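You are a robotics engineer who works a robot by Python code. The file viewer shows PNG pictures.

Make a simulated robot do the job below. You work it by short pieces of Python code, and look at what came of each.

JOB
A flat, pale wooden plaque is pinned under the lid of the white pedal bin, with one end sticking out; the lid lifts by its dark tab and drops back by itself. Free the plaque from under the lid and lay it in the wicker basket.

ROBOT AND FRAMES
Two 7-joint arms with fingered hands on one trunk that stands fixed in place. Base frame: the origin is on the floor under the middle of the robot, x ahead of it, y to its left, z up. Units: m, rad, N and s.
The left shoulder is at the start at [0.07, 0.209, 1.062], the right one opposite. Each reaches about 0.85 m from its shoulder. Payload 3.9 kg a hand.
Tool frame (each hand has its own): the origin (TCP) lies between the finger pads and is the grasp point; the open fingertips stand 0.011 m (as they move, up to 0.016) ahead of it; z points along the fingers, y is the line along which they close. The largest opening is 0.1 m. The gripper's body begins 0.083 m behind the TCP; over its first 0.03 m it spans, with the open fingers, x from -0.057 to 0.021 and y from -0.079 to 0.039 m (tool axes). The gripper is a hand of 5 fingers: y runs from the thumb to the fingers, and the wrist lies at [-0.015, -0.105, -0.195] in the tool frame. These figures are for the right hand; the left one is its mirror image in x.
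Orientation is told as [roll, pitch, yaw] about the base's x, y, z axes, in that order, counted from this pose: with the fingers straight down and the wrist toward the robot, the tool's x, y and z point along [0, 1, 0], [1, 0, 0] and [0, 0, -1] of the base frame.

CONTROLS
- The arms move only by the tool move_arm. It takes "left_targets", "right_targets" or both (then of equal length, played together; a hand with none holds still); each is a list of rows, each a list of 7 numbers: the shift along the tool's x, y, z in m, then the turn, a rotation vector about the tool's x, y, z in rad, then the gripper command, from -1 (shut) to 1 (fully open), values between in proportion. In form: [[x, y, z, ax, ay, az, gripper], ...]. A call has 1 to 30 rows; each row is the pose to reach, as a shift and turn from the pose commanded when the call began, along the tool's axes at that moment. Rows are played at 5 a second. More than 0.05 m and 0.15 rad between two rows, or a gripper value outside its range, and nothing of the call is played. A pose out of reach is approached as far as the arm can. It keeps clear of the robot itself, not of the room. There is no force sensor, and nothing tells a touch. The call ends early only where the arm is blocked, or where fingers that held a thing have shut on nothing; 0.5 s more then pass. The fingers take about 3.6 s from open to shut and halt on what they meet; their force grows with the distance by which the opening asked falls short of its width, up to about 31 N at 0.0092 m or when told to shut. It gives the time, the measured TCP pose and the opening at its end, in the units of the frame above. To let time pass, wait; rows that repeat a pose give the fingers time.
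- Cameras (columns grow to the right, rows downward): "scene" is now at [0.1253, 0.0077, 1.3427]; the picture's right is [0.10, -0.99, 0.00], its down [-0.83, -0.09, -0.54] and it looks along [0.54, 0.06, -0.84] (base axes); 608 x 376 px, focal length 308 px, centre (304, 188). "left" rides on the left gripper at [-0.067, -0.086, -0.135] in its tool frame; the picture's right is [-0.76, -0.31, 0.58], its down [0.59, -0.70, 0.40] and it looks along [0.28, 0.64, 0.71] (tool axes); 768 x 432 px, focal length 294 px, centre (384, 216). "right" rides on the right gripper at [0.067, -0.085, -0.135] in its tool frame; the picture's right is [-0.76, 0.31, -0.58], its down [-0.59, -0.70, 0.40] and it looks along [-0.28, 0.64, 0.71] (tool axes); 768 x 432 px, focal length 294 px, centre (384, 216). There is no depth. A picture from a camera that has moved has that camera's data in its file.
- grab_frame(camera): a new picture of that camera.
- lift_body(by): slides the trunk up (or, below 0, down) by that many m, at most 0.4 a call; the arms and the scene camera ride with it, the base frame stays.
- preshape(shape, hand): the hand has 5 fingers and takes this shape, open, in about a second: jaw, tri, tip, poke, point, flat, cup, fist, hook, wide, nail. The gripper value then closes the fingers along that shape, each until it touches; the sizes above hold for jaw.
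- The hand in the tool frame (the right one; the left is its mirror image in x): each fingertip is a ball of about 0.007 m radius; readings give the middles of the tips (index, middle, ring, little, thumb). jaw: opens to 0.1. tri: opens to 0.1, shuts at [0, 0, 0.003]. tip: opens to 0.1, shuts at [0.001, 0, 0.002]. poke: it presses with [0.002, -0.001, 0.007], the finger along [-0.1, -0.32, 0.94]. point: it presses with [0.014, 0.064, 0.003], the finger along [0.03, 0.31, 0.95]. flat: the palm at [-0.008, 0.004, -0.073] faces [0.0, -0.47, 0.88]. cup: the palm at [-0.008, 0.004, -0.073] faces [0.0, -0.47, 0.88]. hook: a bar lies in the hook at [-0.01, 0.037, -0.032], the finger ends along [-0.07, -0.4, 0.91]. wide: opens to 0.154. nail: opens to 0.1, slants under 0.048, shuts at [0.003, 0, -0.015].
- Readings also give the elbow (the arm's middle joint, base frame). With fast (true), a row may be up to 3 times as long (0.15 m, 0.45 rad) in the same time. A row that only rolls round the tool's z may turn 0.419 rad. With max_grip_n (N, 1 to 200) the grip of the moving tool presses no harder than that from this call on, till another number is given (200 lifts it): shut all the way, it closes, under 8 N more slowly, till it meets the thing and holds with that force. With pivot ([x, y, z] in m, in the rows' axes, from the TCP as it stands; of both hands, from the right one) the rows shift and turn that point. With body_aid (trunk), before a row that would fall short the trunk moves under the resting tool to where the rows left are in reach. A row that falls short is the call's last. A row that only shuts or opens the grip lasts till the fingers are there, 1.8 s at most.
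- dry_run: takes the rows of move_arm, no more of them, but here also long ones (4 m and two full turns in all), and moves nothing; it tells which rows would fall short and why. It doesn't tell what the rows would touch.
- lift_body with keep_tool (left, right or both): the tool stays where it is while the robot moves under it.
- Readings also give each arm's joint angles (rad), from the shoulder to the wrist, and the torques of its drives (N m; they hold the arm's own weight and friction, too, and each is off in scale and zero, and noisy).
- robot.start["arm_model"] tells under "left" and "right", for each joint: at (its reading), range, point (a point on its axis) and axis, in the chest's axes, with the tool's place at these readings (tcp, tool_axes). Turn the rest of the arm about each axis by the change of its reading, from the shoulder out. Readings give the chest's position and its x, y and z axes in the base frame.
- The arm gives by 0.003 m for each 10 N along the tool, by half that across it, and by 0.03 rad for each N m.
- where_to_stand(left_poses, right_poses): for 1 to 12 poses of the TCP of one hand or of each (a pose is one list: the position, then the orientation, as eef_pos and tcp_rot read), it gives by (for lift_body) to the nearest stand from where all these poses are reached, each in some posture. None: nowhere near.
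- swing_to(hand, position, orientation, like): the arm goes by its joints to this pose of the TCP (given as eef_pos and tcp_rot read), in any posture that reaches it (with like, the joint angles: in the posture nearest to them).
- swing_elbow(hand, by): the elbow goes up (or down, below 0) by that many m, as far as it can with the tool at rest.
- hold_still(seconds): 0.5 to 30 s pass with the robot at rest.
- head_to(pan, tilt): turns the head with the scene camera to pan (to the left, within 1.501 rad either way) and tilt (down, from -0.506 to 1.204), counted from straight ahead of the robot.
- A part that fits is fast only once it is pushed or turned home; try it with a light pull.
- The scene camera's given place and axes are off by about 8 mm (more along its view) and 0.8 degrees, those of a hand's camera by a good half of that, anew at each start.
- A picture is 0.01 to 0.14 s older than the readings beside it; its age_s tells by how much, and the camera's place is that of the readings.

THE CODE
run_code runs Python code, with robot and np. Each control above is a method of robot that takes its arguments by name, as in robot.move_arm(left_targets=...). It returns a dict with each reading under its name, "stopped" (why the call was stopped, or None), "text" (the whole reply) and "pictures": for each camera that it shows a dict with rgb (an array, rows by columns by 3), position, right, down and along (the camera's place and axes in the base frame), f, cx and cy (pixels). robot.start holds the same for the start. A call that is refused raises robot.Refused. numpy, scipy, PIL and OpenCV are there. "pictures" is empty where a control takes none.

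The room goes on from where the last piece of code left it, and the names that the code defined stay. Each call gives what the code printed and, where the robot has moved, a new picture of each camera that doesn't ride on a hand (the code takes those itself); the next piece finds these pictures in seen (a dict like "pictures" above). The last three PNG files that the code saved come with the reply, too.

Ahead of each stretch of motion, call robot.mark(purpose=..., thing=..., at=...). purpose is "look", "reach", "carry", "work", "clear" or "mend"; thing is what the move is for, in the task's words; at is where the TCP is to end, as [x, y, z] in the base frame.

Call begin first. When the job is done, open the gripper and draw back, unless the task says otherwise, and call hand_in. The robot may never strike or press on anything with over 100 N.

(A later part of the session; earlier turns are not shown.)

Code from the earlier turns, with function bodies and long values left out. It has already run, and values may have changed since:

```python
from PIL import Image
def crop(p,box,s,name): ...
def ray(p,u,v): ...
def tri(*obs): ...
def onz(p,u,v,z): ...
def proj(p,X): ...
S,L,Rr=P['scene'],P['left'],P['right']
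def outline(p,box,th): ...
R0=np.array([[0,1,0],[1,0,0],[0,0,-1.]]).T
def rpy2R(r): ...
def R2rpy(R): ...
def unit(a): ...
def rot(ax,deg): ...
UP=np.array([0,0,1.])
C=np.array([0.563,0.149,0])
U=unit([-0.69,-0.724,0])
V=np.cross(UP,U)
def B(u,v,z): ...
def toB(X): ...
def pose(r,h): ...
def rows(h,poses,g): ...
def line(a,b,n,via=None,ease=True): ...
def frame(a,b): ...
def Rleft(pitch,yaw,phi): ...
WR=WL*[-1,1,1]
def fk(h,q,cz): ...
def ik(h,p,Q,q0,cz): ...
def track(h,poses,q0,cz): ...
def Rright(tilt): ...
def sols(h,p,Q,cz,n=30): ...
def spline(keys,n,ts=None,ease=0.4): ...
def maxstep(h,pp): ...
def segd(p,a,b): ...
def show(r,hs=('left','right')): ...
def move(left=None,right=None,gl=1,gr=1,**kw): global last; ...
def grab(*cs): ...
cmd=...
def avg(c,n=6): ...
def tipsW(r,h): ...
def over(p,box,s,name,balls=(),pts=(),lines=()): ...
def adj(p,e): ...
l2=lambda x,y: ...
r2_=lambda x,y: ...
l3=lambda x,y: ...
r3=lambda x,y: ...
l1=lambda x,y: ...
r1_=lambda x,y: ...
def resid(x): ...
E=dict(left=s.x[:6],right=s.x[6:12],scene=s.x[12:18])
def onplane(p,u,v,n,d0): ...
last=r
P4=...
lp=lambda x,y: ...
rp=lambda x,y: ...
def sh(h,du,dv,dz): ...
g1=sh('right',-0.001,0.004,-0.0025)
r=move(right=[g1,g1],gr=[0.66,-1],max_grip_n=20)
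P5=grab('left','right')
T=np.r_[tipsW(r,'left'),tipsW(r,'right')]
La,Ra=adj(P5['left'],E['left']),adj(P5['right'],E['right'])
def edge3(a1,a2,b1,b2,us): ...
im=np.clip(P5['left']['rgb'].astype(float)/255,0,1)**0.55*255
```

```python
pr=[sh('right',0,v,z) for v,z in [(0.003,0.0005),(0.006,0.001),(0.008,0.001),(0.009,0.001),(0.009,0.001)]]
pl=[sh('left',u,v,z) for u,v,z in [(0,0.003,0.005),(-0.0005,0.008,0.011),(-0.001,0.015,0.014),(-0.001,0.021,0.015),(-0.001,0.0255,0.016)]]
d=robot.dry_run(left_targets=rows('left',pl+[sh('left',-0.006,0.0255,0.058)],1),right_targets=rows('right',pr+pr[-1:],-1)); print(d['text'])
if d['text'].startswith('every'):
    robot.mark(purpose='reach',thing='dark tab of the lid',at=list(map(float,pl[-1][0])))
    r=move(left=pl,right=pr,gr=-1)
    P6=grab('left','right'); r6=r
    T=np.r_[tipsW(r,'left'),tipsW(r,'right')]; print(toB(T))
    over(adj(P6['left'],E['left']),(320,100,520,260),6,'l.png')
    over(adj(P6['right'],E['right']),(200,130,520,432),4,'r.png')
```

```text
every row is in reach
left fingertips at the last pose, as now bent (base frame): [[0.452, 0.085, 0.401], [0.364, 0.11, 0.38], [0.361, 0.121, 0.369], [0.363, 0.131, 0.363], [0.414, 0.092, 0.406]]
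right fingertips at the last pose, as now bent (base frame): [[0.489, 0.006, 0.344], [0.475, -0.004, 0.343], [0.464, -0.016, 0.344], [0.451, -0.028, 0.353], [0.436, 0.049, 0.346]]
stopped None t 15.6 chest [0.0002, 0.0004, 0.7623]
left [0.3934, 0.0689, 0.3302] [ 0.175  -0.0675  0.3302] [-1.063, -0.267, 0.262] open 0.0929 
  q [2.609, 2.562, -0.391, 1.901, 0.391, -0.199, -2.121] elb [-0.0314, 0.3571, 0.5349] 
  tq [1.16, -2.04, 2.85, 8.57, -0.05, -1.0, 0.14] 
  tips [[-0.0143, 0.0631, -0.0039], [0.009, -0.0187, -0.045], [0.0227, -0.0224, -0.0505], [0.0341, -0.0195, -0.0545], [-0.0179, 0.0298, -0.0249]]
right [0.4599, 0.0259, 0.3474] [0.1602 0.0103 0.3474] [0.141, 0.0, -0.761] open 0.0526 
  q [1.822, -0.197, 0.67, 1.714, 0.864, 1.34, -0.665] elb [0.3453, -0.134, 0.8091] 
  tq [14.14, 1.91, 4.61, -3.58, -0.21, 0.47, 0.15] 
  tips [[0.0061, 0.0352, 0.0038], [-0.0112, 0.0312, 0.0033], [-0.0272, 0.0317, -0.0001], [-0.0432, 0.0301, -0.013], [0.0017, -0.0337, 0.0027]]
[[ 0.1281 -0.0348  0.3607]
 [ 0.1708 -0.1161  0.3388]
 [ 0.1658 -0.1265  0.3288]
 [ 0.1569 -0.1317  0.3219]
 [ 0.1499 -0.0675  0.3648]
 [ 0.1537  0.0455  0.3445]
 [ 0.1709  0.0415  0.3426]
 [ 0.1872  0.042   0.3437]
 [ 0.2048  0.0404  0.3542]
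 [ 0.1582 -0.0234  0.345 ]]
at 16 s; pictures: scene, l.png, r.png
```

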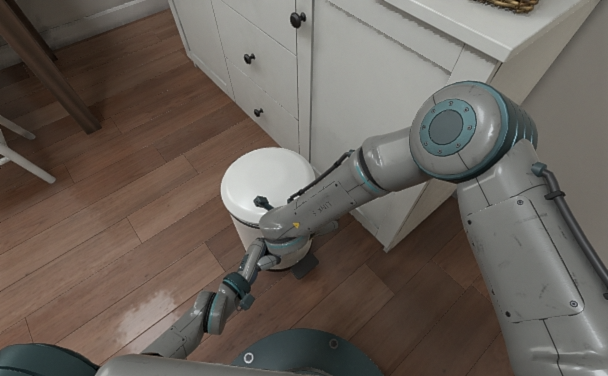

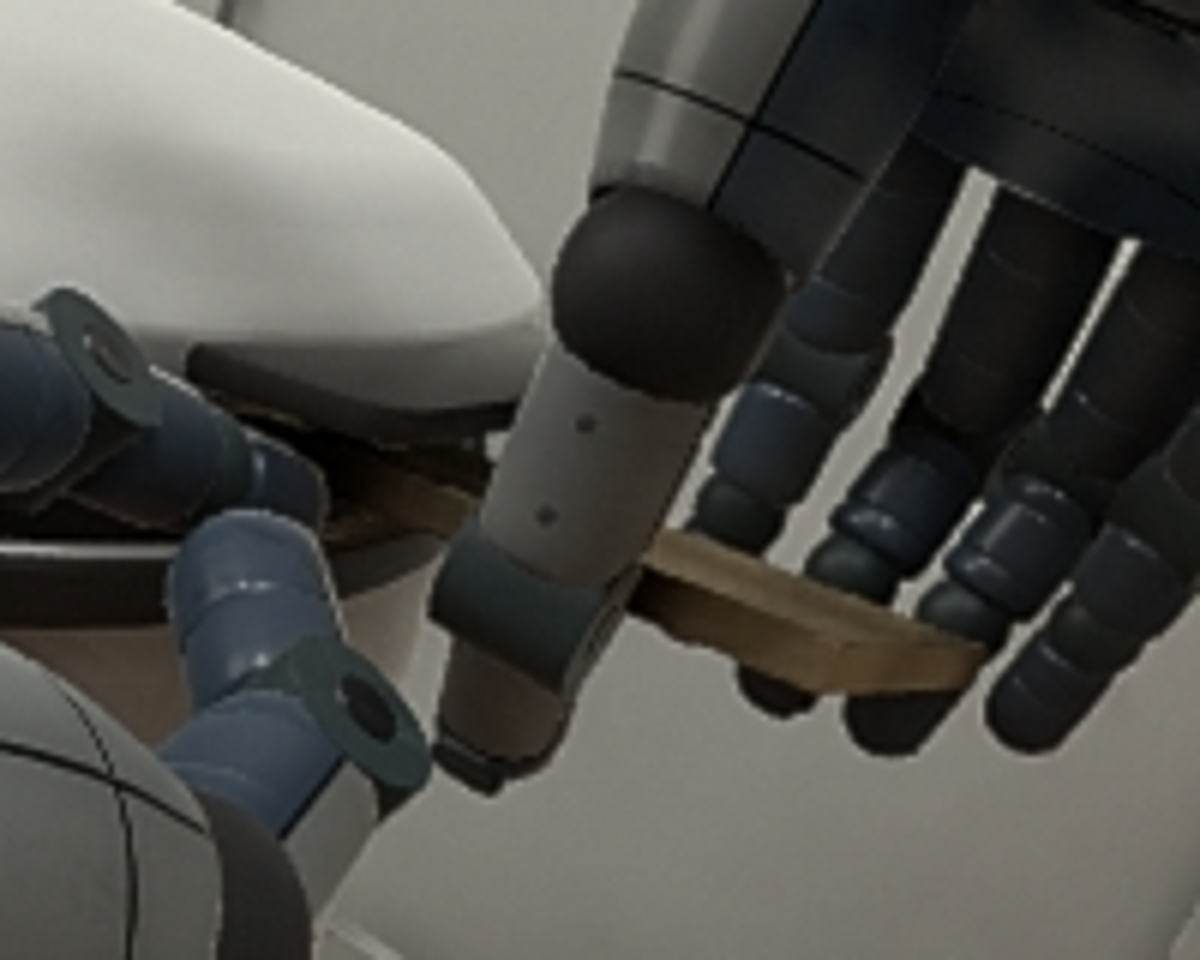

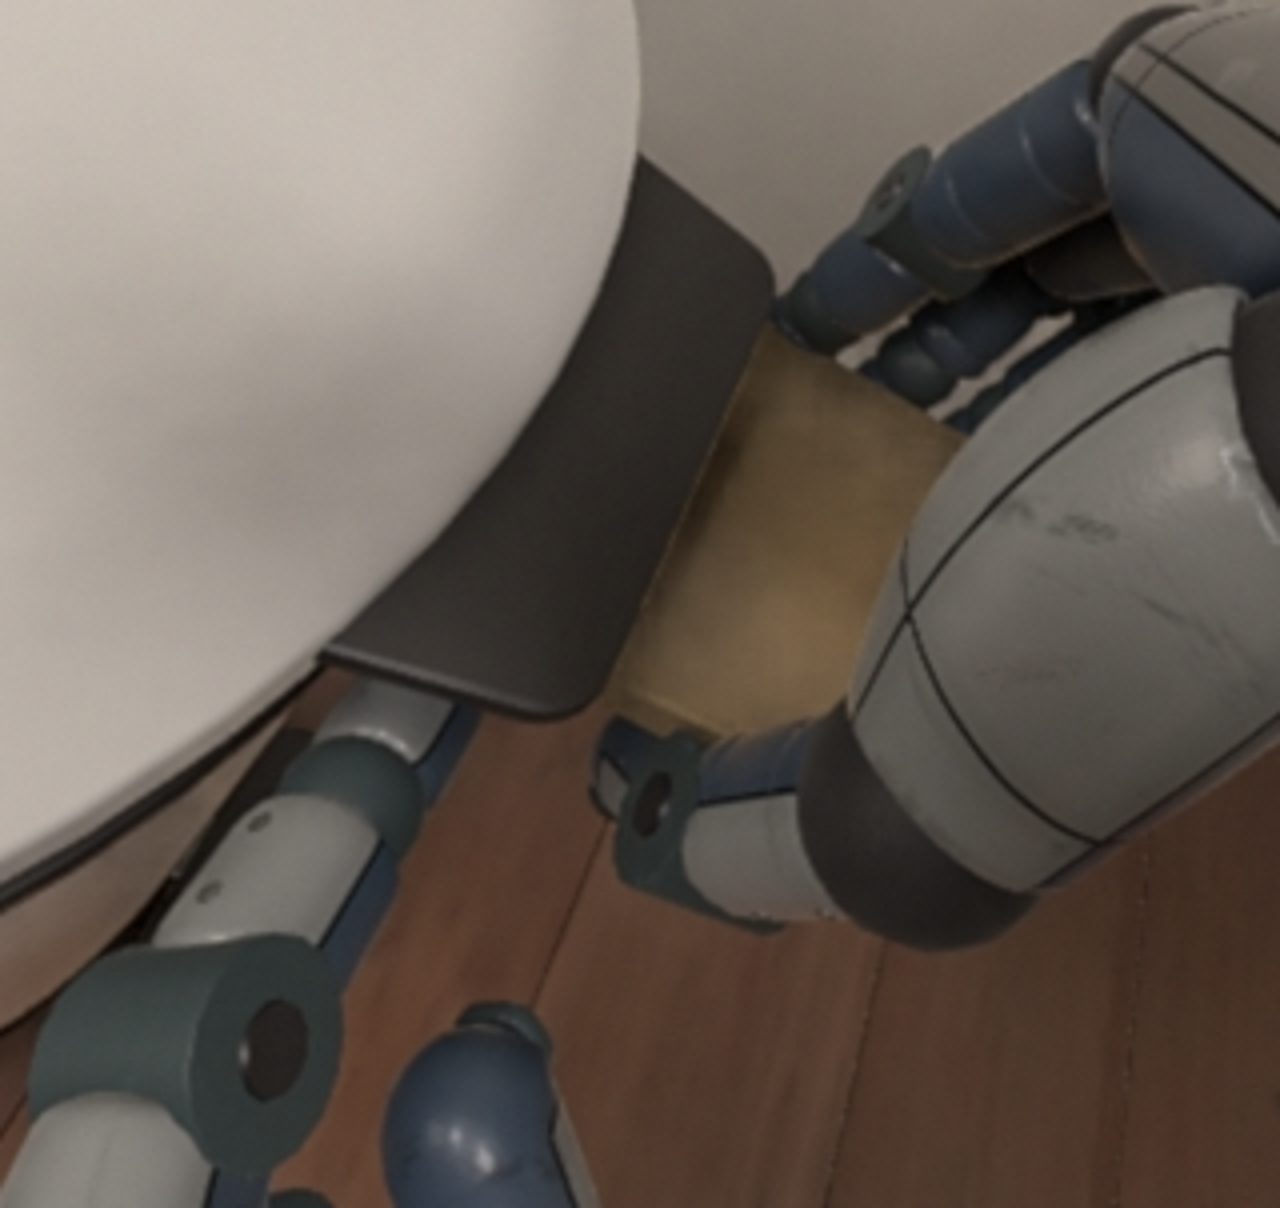

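```python
def arc(z0,z1,Rr=0.251,zh=0.35): return np.sqrt(Rr**2-(z1-zh)**2)-np.sqrt(Rr**2-(z0-zh)**2)
lid0=cmd['left']
pl=[sh('left',arc(0.361,0.361+z),min(0.0015,z*0.3),z) for z in (0.003,0.008,0.015,0.023,0.031,0.038,0.042)]
d=robot.dry_run(left_targets=rows('left',pl,1)); print(d['text'])
if d['text'].startswith('every'):
    robot.mark(purpose='work',thing='lid of the pedal bin, by its dark tab',at=list(map(float,pl[-1][0])))
    r=move(left=pl)
    P7=grab('left','right'); r7=r
    T=np.r_[tipsW(r,'left'),tipsW(r,'right')]; print(toB(T))
    gam=lambda p:dict(p,rgb=(np.clip(p['rgb']/255,0,1)**0.65*255).astype(np.uint8))
    crop(gam(P7['left']),(130,60,530,330),3,'l.png')
    crop(P7['right'],(120,100,520,432),3,'r.png')
```

```text
every row is in reach
left fingertips at the last pose, as now bent (base frame): [[0.453, 0.084, 0.401], [0.366, 0.109, 0.38], [0.363, 0.12, 0.369], [0.365, 0.13, 0.363], [0.416, 0.091, 0.406]]
stopped None t 17.4 chest [0.0003, 0.0004, 0.7623]
left [0.3958, 0.0723, 0.3698] [ 0.1709 -0.0681  0.3698] [-1.061, -0.265, 0.262] open 0.0002 
  q [2.545, 2.536, -0.314, 2.054, 0.365, -0.079, -2.133] elb [-0.0433, 0.3636, 0.5464] 
  tq [2.42, -3.29, 2.67, 8.57, 0.12, -1.29, 0.15] 
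  tips [[-0.0151, 0.0625, -0.0037], [0.009, -0.0187, -0.045], [0.0227, -0.0224, -0.0505], [0.0341, -0.0195, -0.0545], [-0.0179, 0.0298, -0.0249]]
[[ 0.1249 -0.0352  0.4006]
 [ 0.1667 -0.1167  0.3785]
 [ 0.1617 -0.1271  0.3686]
 [ 0.1528 -0.1323  0.3616]
 [ 0.1458 -0.068   0.4044]
 [ 0.1536  0.0453  0.3445]
 [ 0.1702  0.0406  0.342 ]
 [ 0.1874  0.0429  0.3437]
 [ 0.2048  0.0401  0.3542]
 [ 0.1596 -0.023   0.3453]]
at 17 s; pictures: scene, l.png, r.png
```

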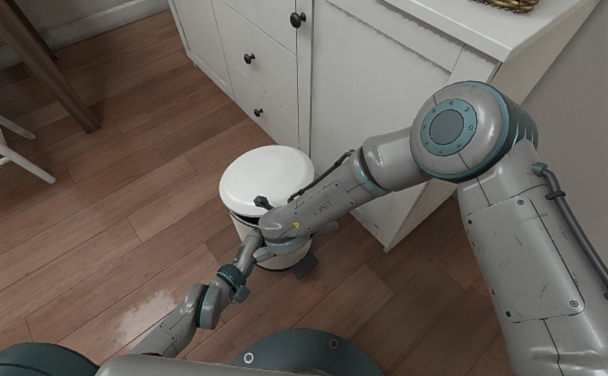

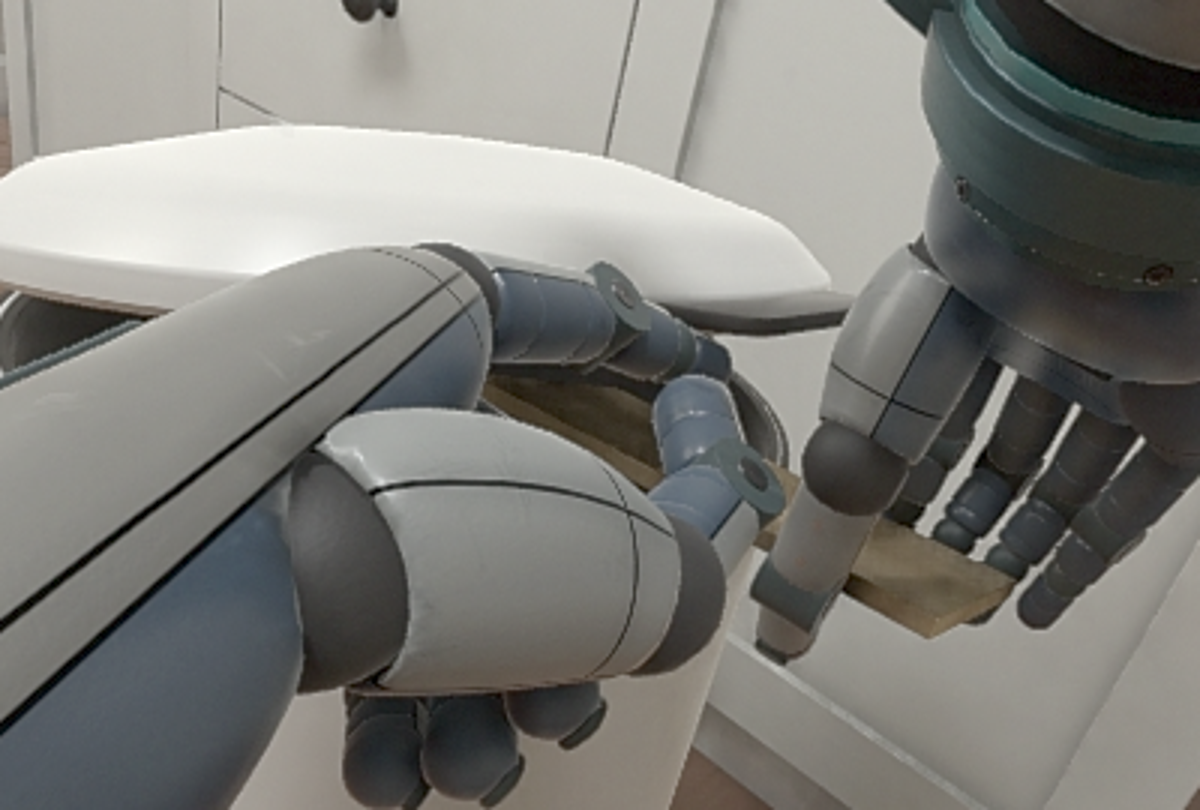

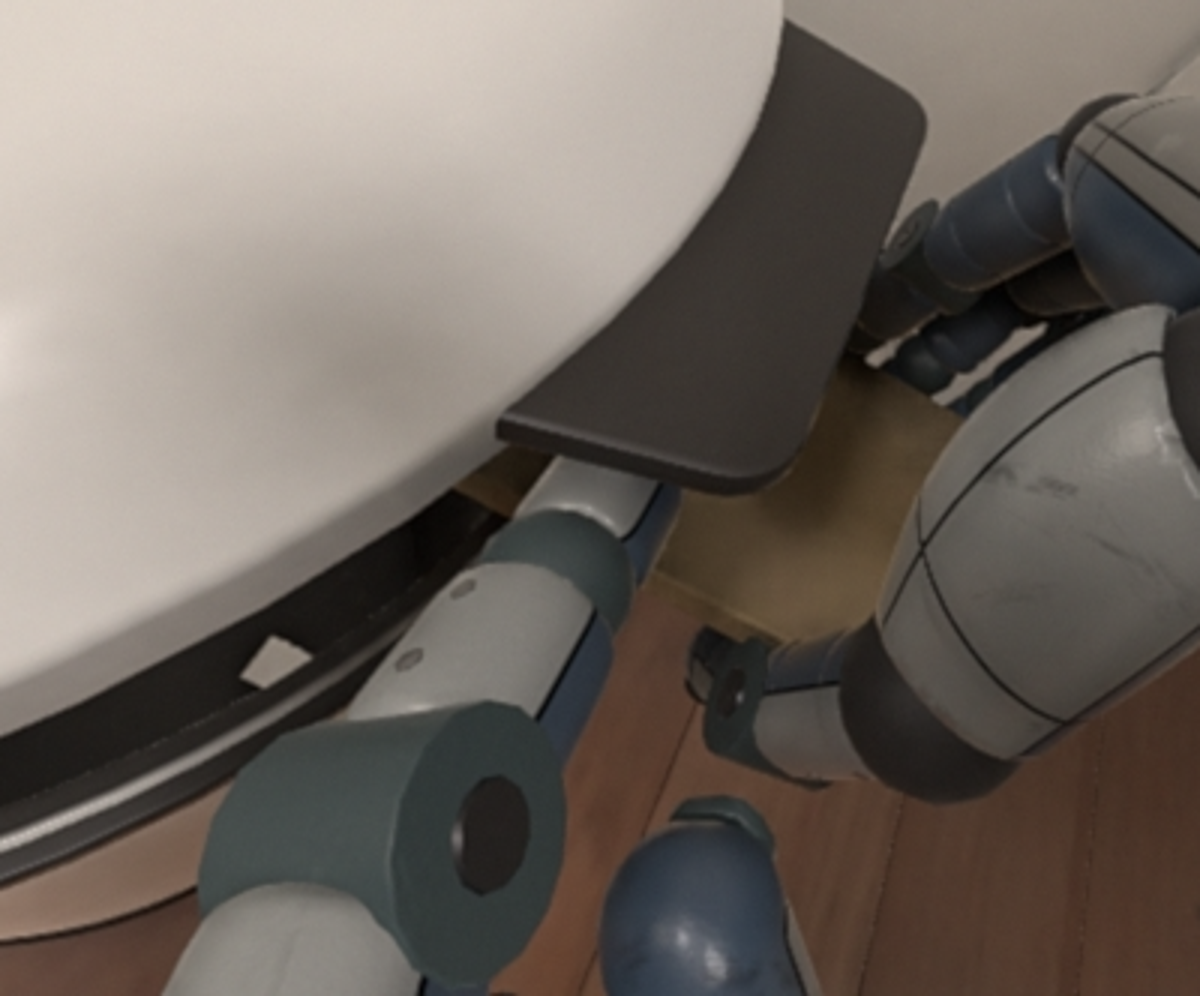

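```python
La,Ra=adj(P7['left'],E['left']),adj(P7['right'],E['right'])
lp=lambda x,y:(La,130+x/3,60+y/3); rp=lambda x,y:(Ra,120+x/3,100+y/3)
ed=edge3(lp(497,383),lp(935,617),rp(655,570),rp(775,638),[-0.1,-0.05,0,0.05,0.1,0.15,0.195]); print(toB(ed))
gam=lambda p,g=0.5:dict(p,rgb=(np.clip(p['rgb']/255,0,1)**g*255).astype(np.uint8))
over(gam(La),(100,90,500,290),3,'l.png',pts=ed)
over(gam(La),(270,160,400,250),8,'l2.png',pts=ed)
over(gam(Ra),(0,100,450,432),3,'r.png',pts=ed)
```

```text
[[-0.1    -0.0163  0.3496]
 [-0.05   -0.0181  0.3533]
 [ 0.     -0.0199  0.3569]
 [ 0.05   -0.0217  0.3605]
 [ 0.1    -0.0235  0.3641]
 [ 0.15   -0.0253  0.3677]
 [ 0.195  -0.0269  0.371 ]]
at 17 s; pictures: l.png, l2.png, r.png
```

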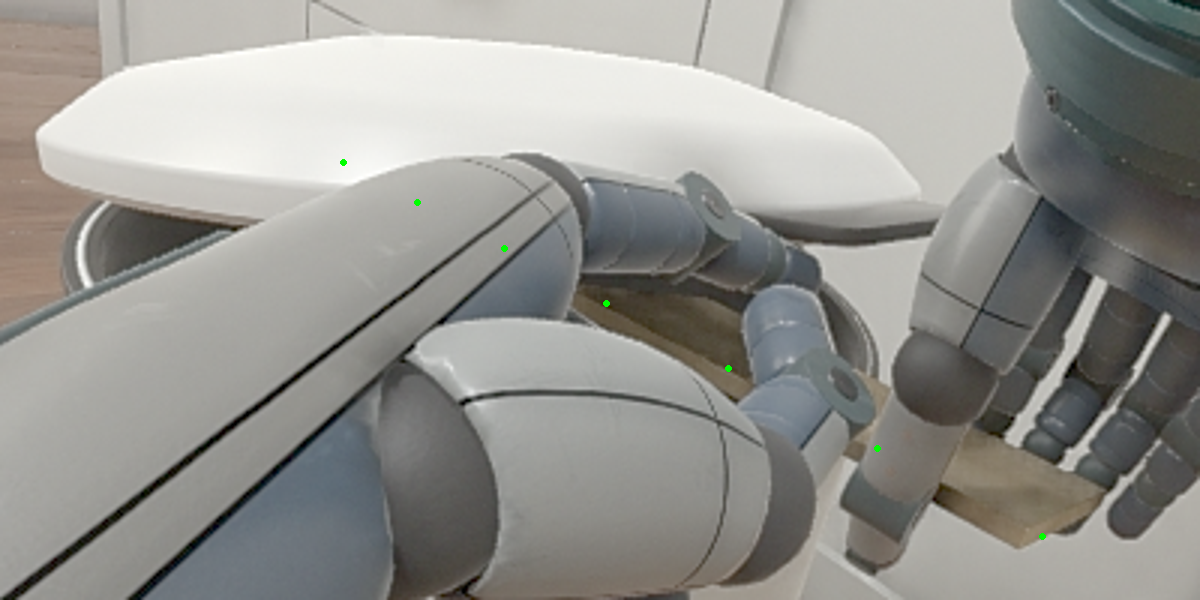

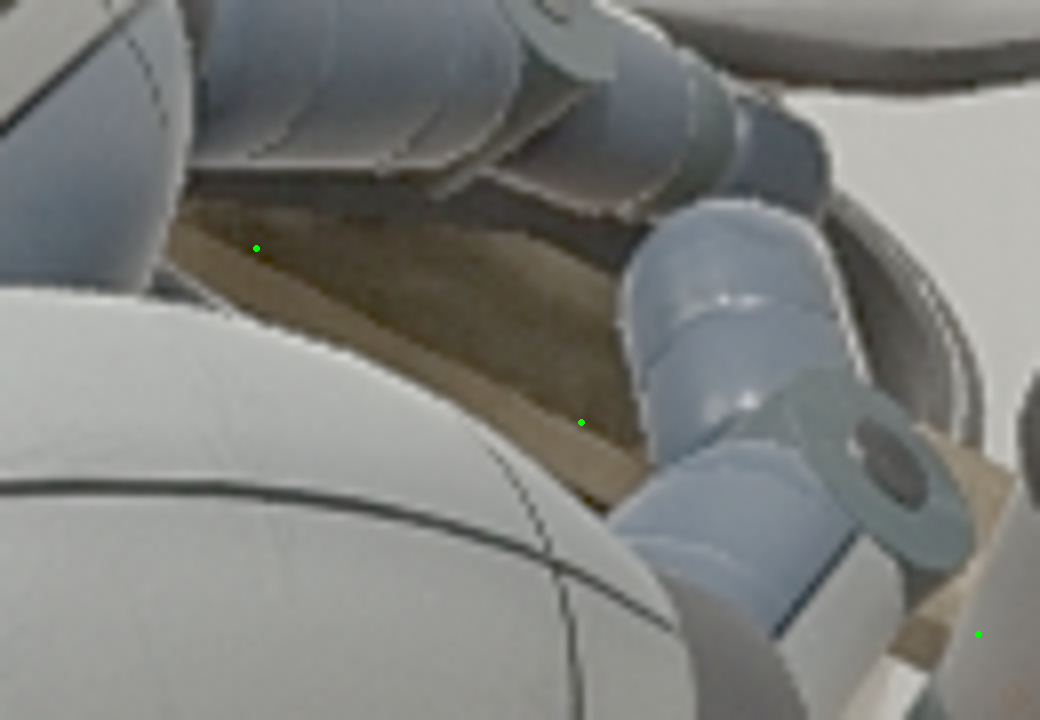

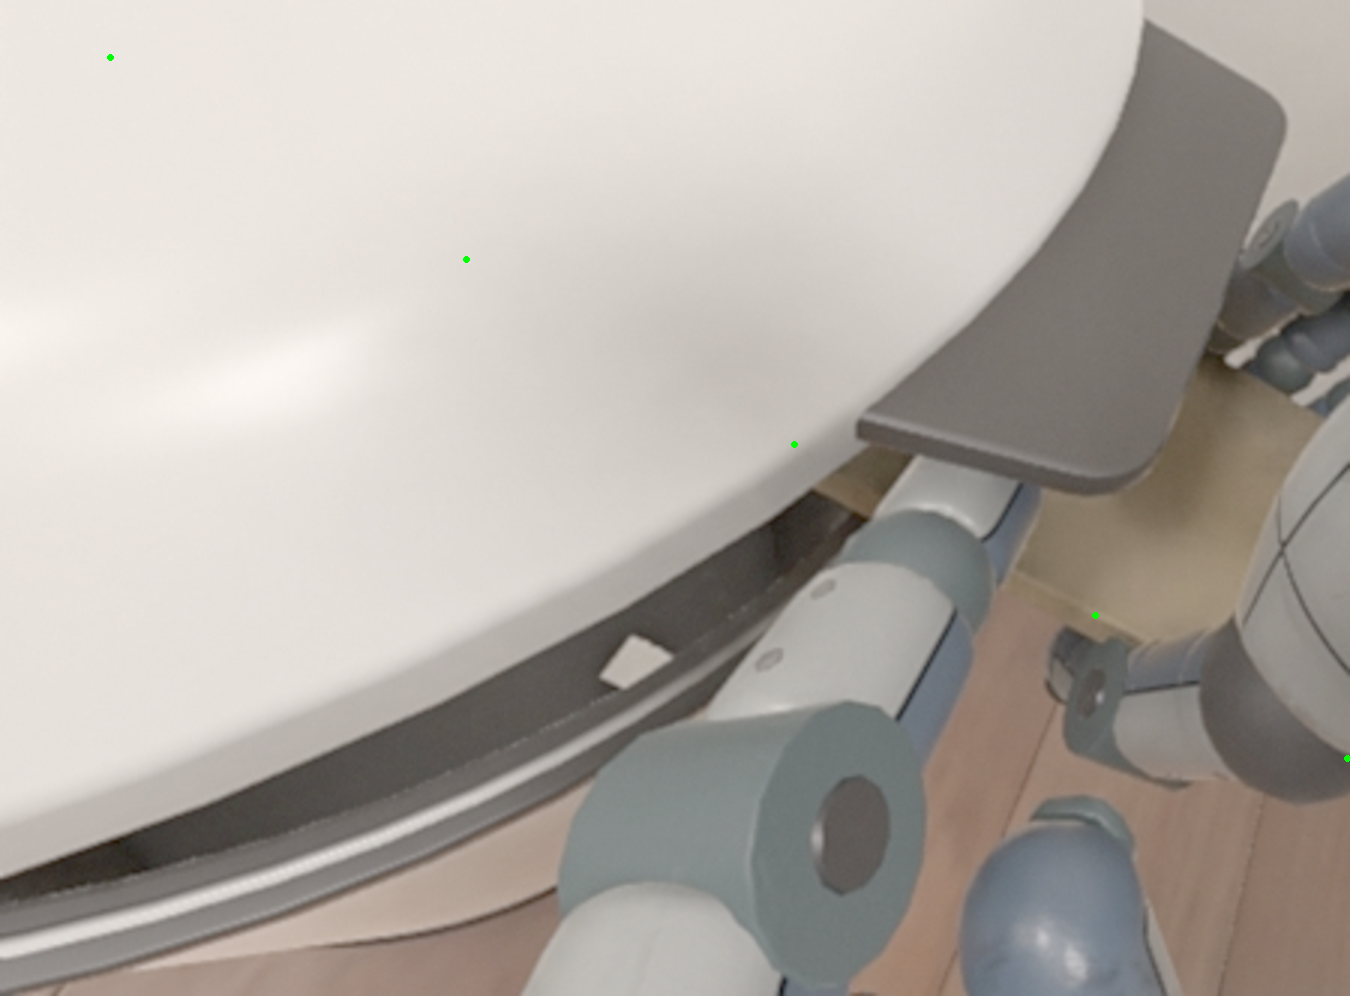

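```python
p_,Q_=cmd['right']
PLW=np.array([B(0.035,-0.0215,0.3595),B(0.194,-0.0265,0.3708),B(0.196,0.0423,0.3578),B(0.037,0.0473,0.3465)])
p7,Q7=pose(r7,'right'); PLT=(PLW-p7)@Q7; print(PLT)
pr=[sh('right',u,v,z) for u,v,z in [(0.003,0,0.003),(0.01,0,0.008),(0.022,0,0.013),(0.038,0,0.016),(0.057,0,0.018),(0.077,0.001,0.019),(0.096,0.002,0.020),(0.113,0.004,0.022),(0.126,0.006,0.025),(0.135,0.008,0.028)]]
d=robot.dry_run(right_targets=rows('right',pr,-1)); print(d['text'])
if d['text'].startswith('every'):
    robot.mark(purpose='work',thing='wooden plaque, out from under the lid',at=list(map(float,pr[-1][0])))
    r=move(right=pr,gr=-1)
    P8=grab('left','right'); r8=r
    p,Q=pose(r,'right'); W=p+PLT@Q.T; print(toB(W))
    over(adj(P8['left'],E['left']),(250,100,768,432),2,'l.png',pts=W)
    over(adj(P8['right'],E['right']),(0,60,520,432),2,'r.png',pts=W)
```

```text
[[ 0.1256 -0.0318  0.0057]
 [-0.0302 -0.0365 -0.028 ]
 [-0.034   0.0323 -0.0153]
 [ 0.1219  0.037   0.0184]]
every row is in reach
right fingertips at the last pose, as now bent (base frame): [[0.402, -0.098, 0.372], [0.387, -0.107, 0.37], [0.378, -0.12, 0.372], [0.363, -0.131, 0.381], [0.348, -0.055, 0.373]]
stopped None t 19.9 chest [0.0003, 0.0004, 0.7623]
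right [0.3706, -0.079, 0.3759] [0.2978 0.018  0.3759] [0.142, -0.001, -0.763] open 0.0526 
  q [2.009, -0.026, 0.576, 2.253, 0.641, 1.384, -0.351] elb [0.3409, -0.1842, 0.8607] 
  tq [11.63, 1.09, 3.57, -1.39, 0.08, 0.61, 0.05] 
  tips [[0.0061, 0.0352, 0.0038], [-0.0107, 0.0305, 0.004], [-0.0274, 0.0329, -0.0001], [-0.0432, 0.0301, -0.013], [0.0002, -0.0331, 0.0021]]
[[ 0.1726 -0.0136  0.388 ]
 [ 0.3316 -0.0186  0.3993]
 [ 0.3336  0.0502  0.3863]
 [ 0.1746  0.0552  0.375 ]]
at 20 s; pictures: scene, l.png, r.png
```

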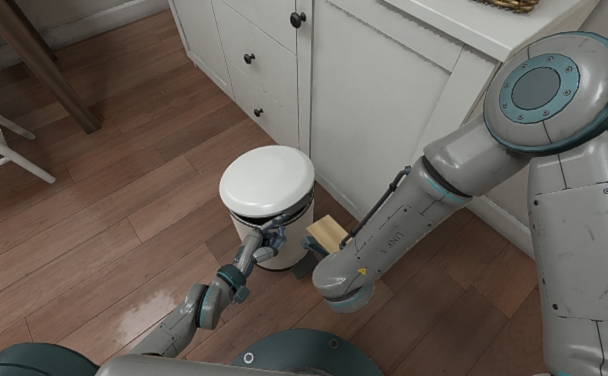

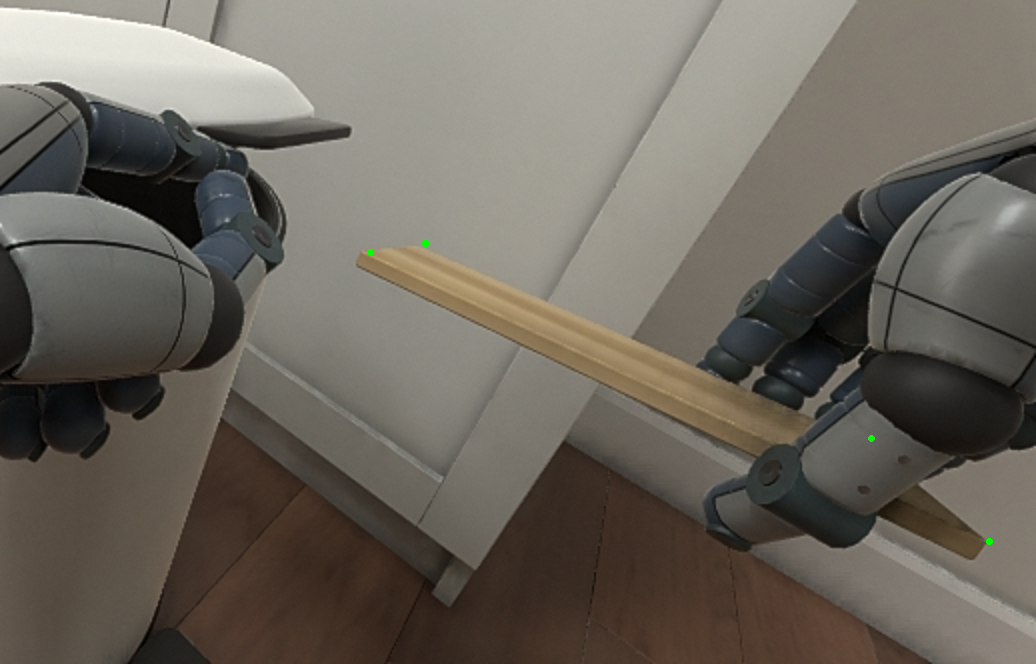

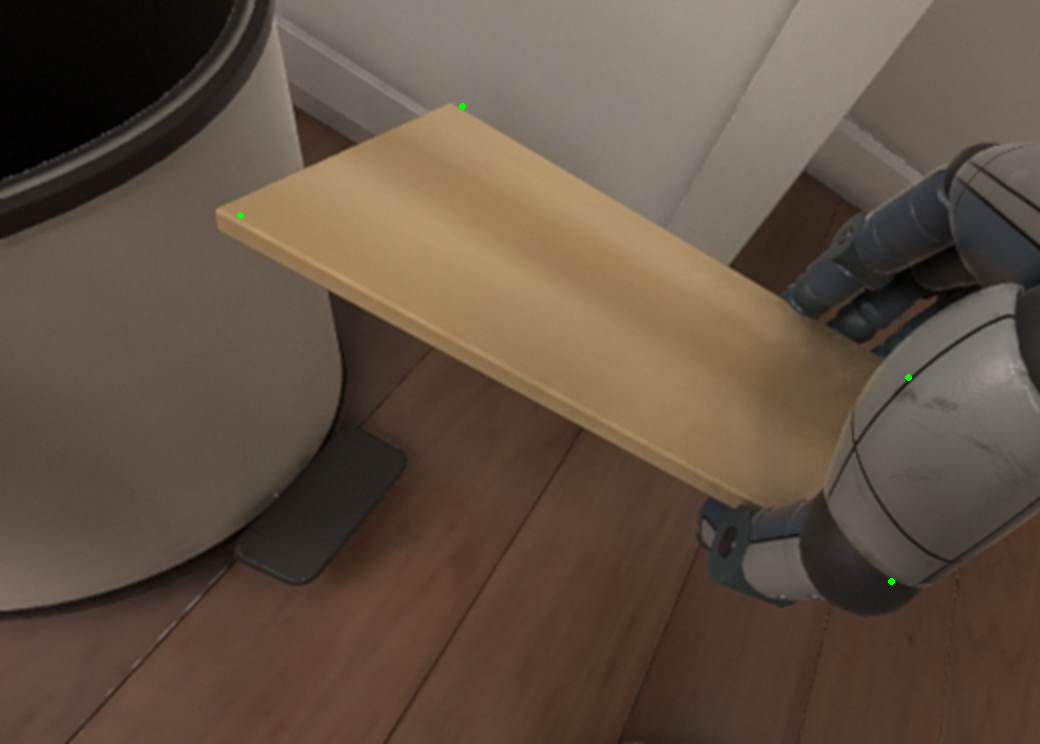

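```python
PLT[[0,3],0]+=0.004
Sa,Ra0,La0=adj(S,E['scene']),adj(Rr,E['right']),adj(L,E['left'])
sp=lambda x,y:(Sa,340+x/5,y/5); rp=lambda x,y:(Ra0,130+x/3,y/3)
print('far floor corner',tri(sp(365,255),rp(640,120)))
print('near seam bottom',tri(sp(502,732),rp(420,598)),'seam top',tri(sp(585,555),rp(503,452)))
print('left bottom',tri(sp(120,573),rp(92,210)))
def line3(a1,a2,b1,b2):
    o,d1=ray(*a1);_,d2=ray(*a2);n=unit(np.cross(d1,d2));out=[]
    for b in (b1,b2):
        ob,db=ray(*b); out.append(ob+db*((o-ob)@n)/(db@n))
    return np.array(out)
print('right rim',line3(sp(705,500),sp(865,190),rp(680,478),rp(990,305)))
print('near rim',line3(sp(170,397),sp(600,550),rp(200,30),rp(520,430)))
print('far rim',line3(sp(470,28),sp(850,135),rp(835,10),rp(1005,255)))
for z in (0.92,0.93):
    print(z,np.array([onz(*sp(x,y),z) for x,y in [(128,380),(420,15),(880,145),(668,575)]]))
print('floor',np.array([onz(*sp(x,y),0.812) for x,y in [(365,255),(725,365)]]),np.array([onz(*sp(x,y),0.803) for x,y in [(120,573),(530,745)]]))
print('floor R',np.array([onz(*rp(x,y),0.812) for x,y in [(640,120),(830,365),(340,175)]]))
```

```text
far floor corner (array([ 0.9345, -0.2122,  0.831 ]), [0.0012, 0.0012])
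near seam bottom (array([ 0.6024, -0.2441,  0.8192]), [0.0029, 0.0029]) seam top (array([ 0.594 , -0.2379,  0.9241]), [0.0024, 0.0024])
left bottom (array([ 0.6939, -0.0801,  0.8036]), [0.0035, 0.0035])
right rim [[ 0.6231 -0.285   0.9212]
 [ 0.8094 -0.3822  0.9407]]
near rim [[ 0.6537 -0.1259  0.9256]
 [ 0.5956 -0.2393  0.9294]]
far rim [[ 0.9594 -0.2649  0.9331]
 [ 0.9251 -0.4111  0.9169]]
0.92 [[ 0.6917 -0.0646  0.92  ]
 [ 1.011  -0.2216  0.92  ]
 [ 0.9062 -0.4311  0.92  ]
 [ 0.594  -0.2704  0.92  ]]
0.93 [[ 0.6782 -0.0629  0.93  ]
 [ 0.99   -0.2162  0.93  ]
 [ 0.8877 -0.4207  0.93  ]
 [ 0.5828 -0.2638  0.93  ]]
floor [[ 0.9622 -0.2196  0.812 ]
 [ 0.8801 -0.4035  0.812 ]] [[ 0.6996 -0.0799  0.803 ]
 [ 0.6071 -0.2642  0.803 ]]
floor R [[ 0.9723 -0.211   0.812 ]
 [ 0.8952 -0.3759  0.812 ]
 [ 0.7734 -0.1284  0.812 ]]
at 20 s; pictures: none, as the robot has not moved
```

```python
K=np.array([0.79,-0.241,0]); Ka=unit([0.895,-0.446,0]); Kb=np.cross(UP,Ka)
def toK(X): X=np.asarray(X)-K; return np.stack([X@Ka,X@Kb,X@UP],-1)
def Ryaw(yaw,tilt=8,lean=0): return rot(UP,yaw)@rot([0,1,0],lean)@rot([1,0,0],tilt)@R0
HL=np.array([[0.014,0.06,0],[-0.05,0.058,-0.015],[0.012,-0.062,0],[-0.012,-0.062,0],[-0.058,0.045,-0.07],[-0.058,-0.04,-0.11],[0.024,-0.07,-0.11],[-0.045,-0.079,-0.113],[0.024,0.05,-0.06],[-0.02,-0.095,-0.12]])
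CAM=np.array([[0.067,-0.085,-0.135]])
qn=np.array(last['right_joint angles'])
for yaw in (-90,-80,-70,-60,-44,0,10,20,30):
    Q=Ryaw(yaw); W=toK(K+np.r_[PLT,HL]@Q.T); lo,hi=W.min(0),W.max(0)
    b=-(lo[1]+hi[1])/2; a=-0.143+0.025-lo[0]
    p=K+a*Ka+b*Kb+0.825*UP
    print('yaw',yaw,'side clearance',round(0.096-(hi[1]-lo[1])/2,3),'tcp',p,'cam',toK(p+CAM@Q.T)[0])
    for cz in (1.062,1.162):
        q=qn
        st=(cmd['right'][0]+(cz-0.762)*UP,cmd['right'][1])
        pp=spline([st,(np.array([0.47,-0.13,0.97]),st[1]),(p+0.16*UP,Q),(p,Q)],12)
        q,e=track('right',pp,q,cz); print('    ',cz,q.round(2),round(e,2),fk('right',q,cz)[2][3].round(2))
```

```text
yaw -90 side clearance 0.016 tcp [ 0.7617 -0.2331  0.825 ] cam [-0.0241  0.0917  0.968 ]
     1.062 [ 1.58 -0.06  0.65  0.2   1.3   1.69 -1.76] 2.93 [ 0.36 -0.17  1.04]
     1.162 [ 1.43 -0.06  0.59  0.19  1.4   1.5  -1.59] 3.54 [ 0.35 -0.18  1.1 ]
yaw -80 side clearance 0.006 tcp [ 0.7642 -0.2421  0.825 ] cam [-0.0349  0.0841  0.968 ]
     1.062 [ 1.58 -0.03  0.67  0.2   1.33  1.57 -1.87] 1.59 [ 0.36 -0.18  1.04]
     1.162 [ 1.43 -0.03  0.62  0.2   1.4   1.38 -1.7 ] 2.2 [ 0.35 -0.18  1.1 ]
yaw -70 side clearance -0.002 tcp [ 0.7648 -0.2485  0.825 ] cam [-0.0481  0.0751  0.968 ]
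     1.062 [ 1.68  0.09  0.71  0.45  1.32  1.41 -1.86] 0.3 [ 0.36 -0.21  1.07]
     1.162 [ 1.42 -0.    0.65  0.2   1.42  1.26 -1.81] 0.86 [ 0.35 -0.19  1.1 ]
yaw -60 side clearance -0.007 tcp [ 0.7634 -0.2525  0.825 ] cam [-0.0632  0.0644  0.968 ]
     1.062 [ 1.78  0.22  0.73  0.71  1.3   1.25 -1.83] 0.03 [ 0.35 -0.25  1.1 ]
     1.162 [ 1.53  0.11  0.67  0.46  1.4   1.11 -1.8 ] 0.03 [ 0.36 -0.22  1.13]
yaw -44 side clearance -0.009 tcp [ 0.763  -0.2583  0.825 ] cam [-0.0832  0.0434  0.968 ]
     1.062 [ 1.83  0.36  0.77  0.89  1.31  1.04 -1.96] 0.02 [ 0.34 -0.29  1.11]
     1.162 [ 1.62  0.27  0.69  0.72  1.38  0.86 -1.86] 0.02 [ 0.35 -0.27  1.15]
yaw 0 side clearance -0.014 tcp [ 0.7522 -0.2452  0.825 ] cam [-0.1293 -0.0159  0.968 ]
     1.062 [ 1.71  0.61  1.12  0.95  1.58  0.8  -2.97] 1.56 [ 0.32 -0.35  1.08]
     1.162 [ 1.49  0.53  1.16  0.79  1.64  0.63 -2.99] 0.17 [ 0.33 -0.33  1.13]
yaw 10 side clearance -0.014 tcp [ 0.7695 -0.2469  0.825 ] cam [-0.1123 -0.0267  0.968 ]
     1.062 [ 1.71  0.63  1.12  1.02  1.57  0.72 -3.  ] 5.64 [ 0.32 -0.36  1.08]
     1.162 [ 1.5   0.57  1.16  0.89  1.57  0.57 -3.  ] 4.29 [ 0.33 -0.34  1.13]
yaw 20 side clearance -0.011 tcp [ 0.7843 -0.2469  0.825 ] cam [-0.0955 -0.0367  0.968 ]
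     1.062 [ 1.74  0.64  1.06  1.09  1.57  0.62 -3.  ] 9.67 [ 0.31 -0.36  1.09]
     1.162 [ 1.54  0.58  1.08  0.97  1.57  0.48 -3.  ] 8.31 [ 0.32 -0.35  1.14]
yaw 30 side clearance -0.004 tcp [ 0.796 -0.245  0.825] cam [-0.0794 -0.0455  0.968 ]
     1.062 [ 1.78  0.64  0.98  1.16  1.57  0.52 -3.  ] 13.56 [ 0.31 -0.36  1.1 ]
     1.162 [ 1.59  0.58  0.99  1.04  1.57  0.39 -3.  ] 12.16 [ 0.32 -0.35  1.15]
at 20 s; pictures: none, as the robot has not moved
```

```python
ax=unit([0,0.602,0.799]); e1=np.array([1.,0,0]); e2=np.cross(ax,e1)
ring=lambda c,r:[np.array(c)+r*(np.cos(t)*e1+np.sin(t)*e2) for t in np.linspace(0,2*np.pi,16,endpoint=False)]
HL=np.array(ring([-0.015,-0.056,-0.13],0.038)+ring([-0.015,-0.075,-0.155],0.042)+[[-0.055,-0.03,-0.10],[-0.058,0.02,-0.08],[-0.056,0.04,-0.05],[-0.05,0.056,-0.012],[0.012,0.057,0.005],[0.01,-0.061,0.005],[-0.01,-0.061,0.005],[0.012,-0.066,-0.02],[-0.012,-0.066,-0.02],[0.02,-0.06,-0.06],[-0.015,-0.068,-0.07],[0.085,-0.1,-0.125],[0.07,-0.08,-0.12]])
p,Q=pose(r7,'right'); over(adj(P7['left'],E['left']),(300,0,768,330),2,'l.png',pts=p+HL@Q.T)
PLB=PLT+0.005*unit(np.cross(PLT[0]-PLT[1],PLT[2]-PLT[1])); print(PLB)
TIPS=np.array(last['right_fingertips']); TR=np.array([.006,.006,.006,.006,.008])
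def clear(p,Q):
    W=toK(p+np.r_[PLB,HL]@Q.T); h=np.clip((W[:,2]-0.81)/0.12,0,1)
    d=np.minimum(0.143+0.02*h-abs(W[:,0]),0.096+0.01*h-abs(W[:,1])); up=W[:,2]-0.935
    d=np.where(up>0,np.where(d>0,np.hypot(d,up),up),d); return d
def zlow(Q): return min((PLB@Q.T)[:,2].min(),((TIPS@Q.T)[:,2]-TR).min())
SH=np.array([0.07,-0.2087,1.03])
for tilt,lean in [(8,0),(13,0),(18,0),(13,-8),(13,8)]:
  for yaw in (-110,-100,-90,-80,-70,-60,-45):
    Q=Ryaw(yaw,tilt,lean); best=(-1,)
    for a in np.arange(-0.1,0,0.004):
        for b in np.arange(-0.05,0.04,0.003):
            p=K+a*Ka+b*Kb+(0.812-zlow(Q))*UP; d=np.linalg.norm(p+Q@WR-SH)
            if d<0.618:
                c=clear(p,Q)
                if c.min()>best[0]: best=(c.min().round(3),int(c.argmin()),p.round(3),round(d,3))
    print(tilt,lean,yaw,best)
```

```text
[[ 0.1286 -0.0327  0.0105]
 [-0.0312 -0.0374 -0.0232]
 [-0.0349  0.0313 -0.0105]
 [ 0.1249  0.0361  0.0232]]
8 0 -110 (np.float64(-0.008), 39, array([ 0.684, -0.238,  0.823]), np.float64(0.617))
8 0 -100 (np.float64(0.002), 13, array([ 0.703, -0.227,  0.823]), np.float64(0.617))
8 0 -90 (np.float64(0.006), 13, array([ 0.722, -0.226,  0.823]), np.float64(0.616))
8 0 -80 (np.float64(0.008), 39, array([ 0.741, -0.232,  0.823]), np.float64(0.616))
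8 0 -70 (np.float64(0.002), 0, array([ 0.724, -0.23 ,  0.823]), np.float64(0.582))
8 0 -60 (np.float64(-0.002), 39, array([ 0.718, -0.234,  0.823]), np.float64(0.561))
8 0 -45 (np.float64(-0.003), 38, array([ 0.711, -0.238,  0.823]), np.float64(0.538))
13 0 -110 (np.float64(-0.004), 13, array([ 0.698, -0.238,  0.824]), np.float64(0.616))
13 0 -100 (np.float64(0.003), 13, array([ 0.718, -0.234,  0.824]), np.float64(0.615))
13 0 -90 (np.float64(0.013), 13, array([ 0.739, -0.228,  0.824]), np.float64(0.616))
13 0 -80 (np.float64(0.008), 39, array([ 0.737, -0.23 ,  0.824]), np.float64(0.596))
13 0 -70 (np.float64(0.001), 39, array([ 0.777, -0.257,  0.824]), np.float64(0.618))
13 0 -60 (np.float64(-0.003), 0, array([ 0.776, -0.26 ,  0.824]), np.float64(0.603))
13 0 -45 (np.float64(-0.004), 38, array([ 0.773, -0.265,  0.824]), np.float64(0.589))
18 0 -110 (np.float64(-0.001), 12, array([ 0.714, -0.242,  0.826]), np.float64(0.617))
18 0 -100 (np.float64(0.008), 30, array([ 0.735, -0.236,  0.826]), np.float64(0.616))
18 0 -90 (np.float64(0.013), 39, array([ 0.756, -0.237,  0.826]), np.float64(0.617))
18 0 -80 (np.float64(0.01), 0, array([ 0.76 , -0.238,  0.826]), np.float64(0.602))
18 0 -70 (np.float64(0.003), 0, array([ 0.779, -0.254,  0.826]), np.float64(0.604))
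18 0 -60 (np.float64(-0.002), 38, array([ 0.73 , -0.237,  0.826]), np.float64(0.544))
18 0 -45 (np.float64(-0.006), 37, array([ 0.775, -0.262,  0.826]), np.float64(0.579))
13 -8 -110 (np.float64(-0.017), 12, array([ 0.685, -0.245,  0.827]), np.float64(0.615))
13 -8 -100 (np.float64(-0.007), 12, array([ 0.711, -0.238,  0.827]), np.float64(0.617))
13 -8 -90 (np.float64(0.0), 30, array([ 0.737, -0.24 ,  0.827]), np.float64(0.617))
13 -8 -80 (np.float64(0.007), 30, array([ 0.759, -0.241,  0.827]), np.float64(0.615))
13 -8 -70 (np.float64(0.002), 0, array([ 0.76 , -0.248,  0.827]), np.float64(0.594))
13 -8 -60 (np.float64(-0.001), 39, array([ 0.753, -0.252,  0.827]), np.float64(0.57))
13 -8 -45 (np.float64(-0.005), 0, array([ 0.773, -0.265,  0.827]), np.float64(0.571))
13 8 -110 (np.float64(0.007), 36, array([ 0.712, -0.228,  0.829]), np.float64(0.618))
13 8 -100 (np.float64(0.014), 13, array([ 0.726, -0.225,  0.829]), np.float64(0.616))
13 8 -90 (np.float64(0.019), 39, array([ 0.741, -0.222,  0.829]), np.float64(0.616))
13 8 -80 (np.float64(0.011), 0, array([ 0.731, -0.224,  0.829]), np.float64(0.592))
13 8 -70 (np.float64(0.003), 0, array([ 0.768, -0.249,  0.829]), np.float64(0.617))
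13 8 -60 (np.float64(-0.002), 38, array([ 0.701, -0.222,  0.829]), np.float64(0.542))
13 8 -45 (np.float64(-0.005), 0, array([ 0.7  , -0.225,  0.829]), np.float64(0.533))
at 20 s; pictures: l.png
```

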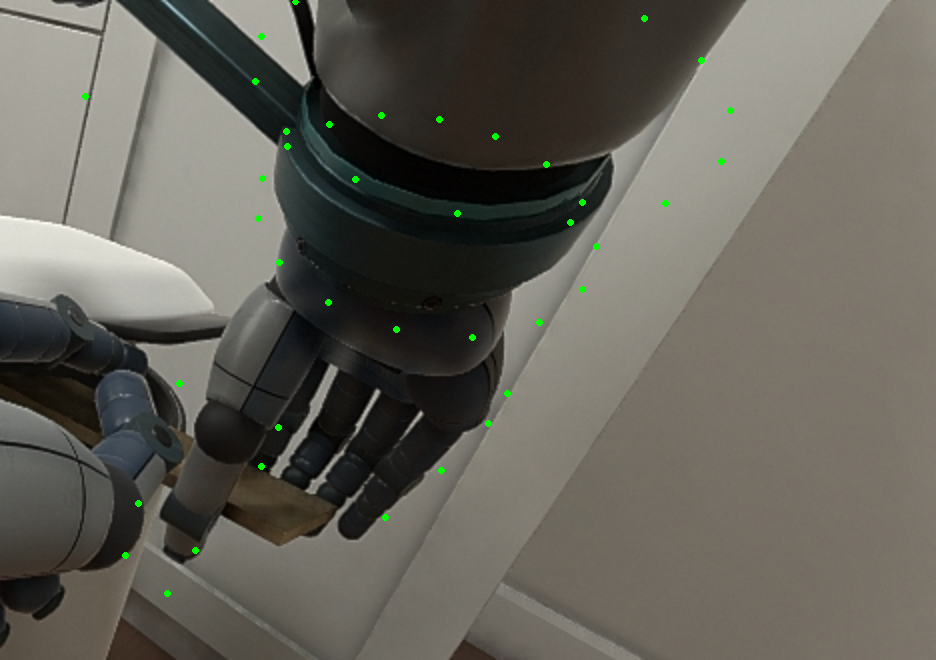

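```python
H=0.32
Qp=Ryaw(-88,9,3); pp_=np.array([0.733,-0.226,0.826])
st=cmd['right']
mid=(np.array([0.43,-0.11,0.60]),Ryaw(-46,8))
up1=line(st,mid,16,via=[0.39,-0.10,0.48])
sft=lambda pp,h:[(p+h*UP,Q) for p,Q in pp]
def carry(mid):
    return spline([(mid[0]+H*UP,mid[1]),(np.array([0.53,-0.15,0.975]),Ryaw(-58,8,1)),(np.array([0.65,-0.2,0.985]),Ryaw(-76,9,2)),(np.array([0.725,-0.224,0.965]),Qp)],15)
c2=carry(mid); dn=line(c2[-1],(pp_,Qp),5)
allp=up1[1::2]+sft(c2,-H)+sft(dn,-H)
print(robot.dry_run(right_targets=rows('right',allp,-1))['text'])
q=np.array(last['right_joint angles'])
for p,Q in allp[1::2]:
    q,e=ik('right',p,Q,q,0.762); print(q.round(2),round(e,2),fk('right',q,0.762+H)[2][3].round(2),'plaque end',toB(p+Q@PLB[3]).round(3))
pl=[sh('left',arc(0.403,0.403+z)+du,dv,z) for z,du,dv in [(-0.005,0,0),(-0.014,0,0),(-0.025,0,0),(-0.036,0,0),(-0.046,0,0),(-0.053,0,0),(-0.058,0,0),(-0.062,0.0005,-0.0005),(-0.065,0.001,-0.002),(-0.067,0.003,-0.008),(-0.066,0.006,-0.018),(-0.062,0.008,-0.032),(-0.056,0.008,-0.047),(-0.05,0.006,-0.061),(-0.045,0.004,-0.072),(-0.042,0.003,-0.078)]]
print(robot.dry_run(left_targets=rows('left',pl,1),right_targets=rows('right',up1,-1))['text'])
```

```text
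every row is in reach
right fingertips at the last pose, as now bent (base frame): [[0.74, -0.26, 0.501], [0.723, -0.257, 0.498], [0.707, -0.259, 0.5], [0.689, -0.257, 0.509], [0.732, -0.193, 0.505]]
[ 2.16  0.07  0.62  2.33  0.73  1.36 -0.45] 0.01 [ 0.32 -0.21  1.22] plaque end [0.17  0.068 0.415]
[ 2.36  0.22  0.67  2.4   0.88  1.35 -0.64] 0.01 [ 0.29 -0.25  1.27] plaque end [0.168 0.087 0.478]
[ 2.54  0.36  0.71  2.41  1.06  1.37 -0.89] 0.01 [ 0.25 -0.29  1.3 ] plaque end [0.161 0.108 0.544]
[ 2.65  0.44  0.74  2.36  1.18  1.41 -1.1 ] 0.01 [ 0.22 -0.31  1.31] plaque end [0.154 0.124 0.594]
[ 2.67  0.46  0.72  2.26  1.23  1.44 -1.21] 0.0 [ 0.21 -0.32  1.31] plaque end [0.145 0.158 0.616]
[ 2.65  0.45  0.69  2.1   1.28  1.48 -1.32] 0.0 [ 0.22 -0.32  1.31] plaque end [0.134 0.207 0.639]
[ 2.58  0.4   0.66  1.89  1.32  1.51 -1.4 ] 0.0 [ 0.23 -0.31  1.3 ] plaque end [0.122 0.27  0.651]
[ 2.46  0.33  0.63  1.59  1.36  1.56 -1.47] 0.01 [ 0.26 -0.29  1.28] plaque end [0.111 0.349 0.658]
[ 2.31  0.24  0.61  1.27  1.4   1.63 -1.56] 0.01 [ 0.3  -0.26  1.26] plaque end [0.103 0.412 0.66 ]
[ 2.17  0.15  0.59  0.98  1.42  1.7  -1.65] 0.01 [ 0.32 -0.24  1.22] plaque end [0.098 0.454 0.654]
[ 2.03  0.07  0.57  0.71  1.44  1.77 -1.74] 0.02 [ 0.34 -0.21  1.19] plaque end [0.094 0.481 0.644]
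[ 1.93  0.04  0.56  0.6   1.44  1.76 -1.74] 0.01 [ 0.35 -0.21  1.16] plaque end [0.092 0.49  0.617]
[ 1.82  0.04  0.58  0.58  1.43  1.66 -1.65] 0.0 [ 0.36 -0.21  1.13] plaque end [0.09  0.493 0.554]
[ 1.68  0.01  0.58  0.47  1.43  1.6  -1.62] 0.01 [ 0.36 -0.2   1.09] plaque end [0.089 0.496 0.501]
every row is in reach
left fingertips at the last pose, as now bent (base frame): [[0.393, 0.132, 0.359], [0.303, 0.157, 0.338], [0.3, 0.168, 0.328], [0.302, 0.178, 0.321], [0.354, 0.139, 0.364]]
right fingertips at the last pose, as now bent (base frame): [[0.458, -0.13, 0.596], [0.444, -0.139, 0.594], [0.433, -0.152, 0.596], [0.418, -0.162, 0.605], [0.407, -0.086, 0.597]]
at 20 s; pictures: scene
```

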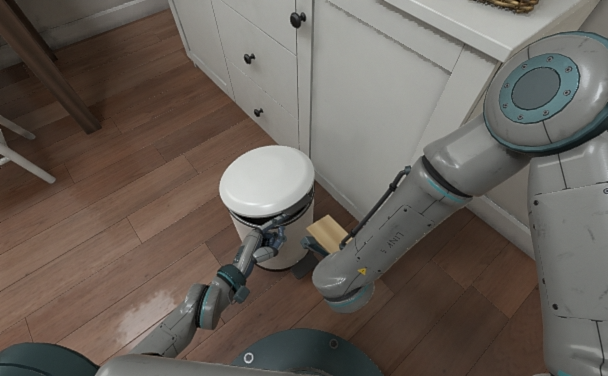

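```python
robot.mark(purpose='carry',thing='wooden plaque (left hand lets the lid down)',at=list(map(float,mid[0])))
r=move(left=pl,right=up1,gr=-1)
P9=grab('left','right','scene'); r9=r
p,Q=pose(r,'right'); W=p+PLT@Q.T; print(toB(W))
over(adj(P9['right'],E['right']),(0,0,768,432),1,'r.png',pts=W)
```

```text
stopped None t 23.6 chest [0.0003, 0.0004, 0.7623]
left [0.3339, 0.1199, 0.3314] [ 0.1791 -0.1458  0.3314] [-1.061, -0.267, 0.262] open 0.0928 
  q [2.365, 2.405, -0.281, 1.976, 0.518, -0.396, -2.086] elb [-0.0645, 0.3952, 0.5861] 
  tq [-0.22, -3.15, 2.73, 6.94, 0.01, -1.11, 0.1] 
  tips [[-0.0129, 0.0613, -0.0034], [0.009, -0.0187, -0.045], [0.0227, -0.0224, -0.0505], [0.0341, -0.0195, -0.0545], [-0.0179, 0.0298, -0.0249]]
right [0.4286, -0.1114, 0.5987] [0.2812 0.0824 0.5987] [0.141, 0.003, -0.802] open 0.0538 
  q [2.674, 0.424, 0.719, 2.367, 1.201, 1.382, -1.082] elb [0.2121, -0.3115, 0.9943] 
  tq [10.42, 0.04, 4.48, -6.02, -0.37, 0.26, 0.11] 
  tips [[0.0061, 0.0358, 0.0036], [-0.0107, 0.0305, 0.004], [-0.0272, 0.0319, 0.0003], [-0.0432, 0.0301, -0.013], [0.0002, -0.0331, 0.0021]]
[[0.151  0.0559 0.6114]
 [0.3136 0.0446 0.6223]
 [0.3183 0.1132 0.609 ]
 [0.1556 0.1245 0.5981]]
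at 24 s; pictures: scene, l.png, r.png
```

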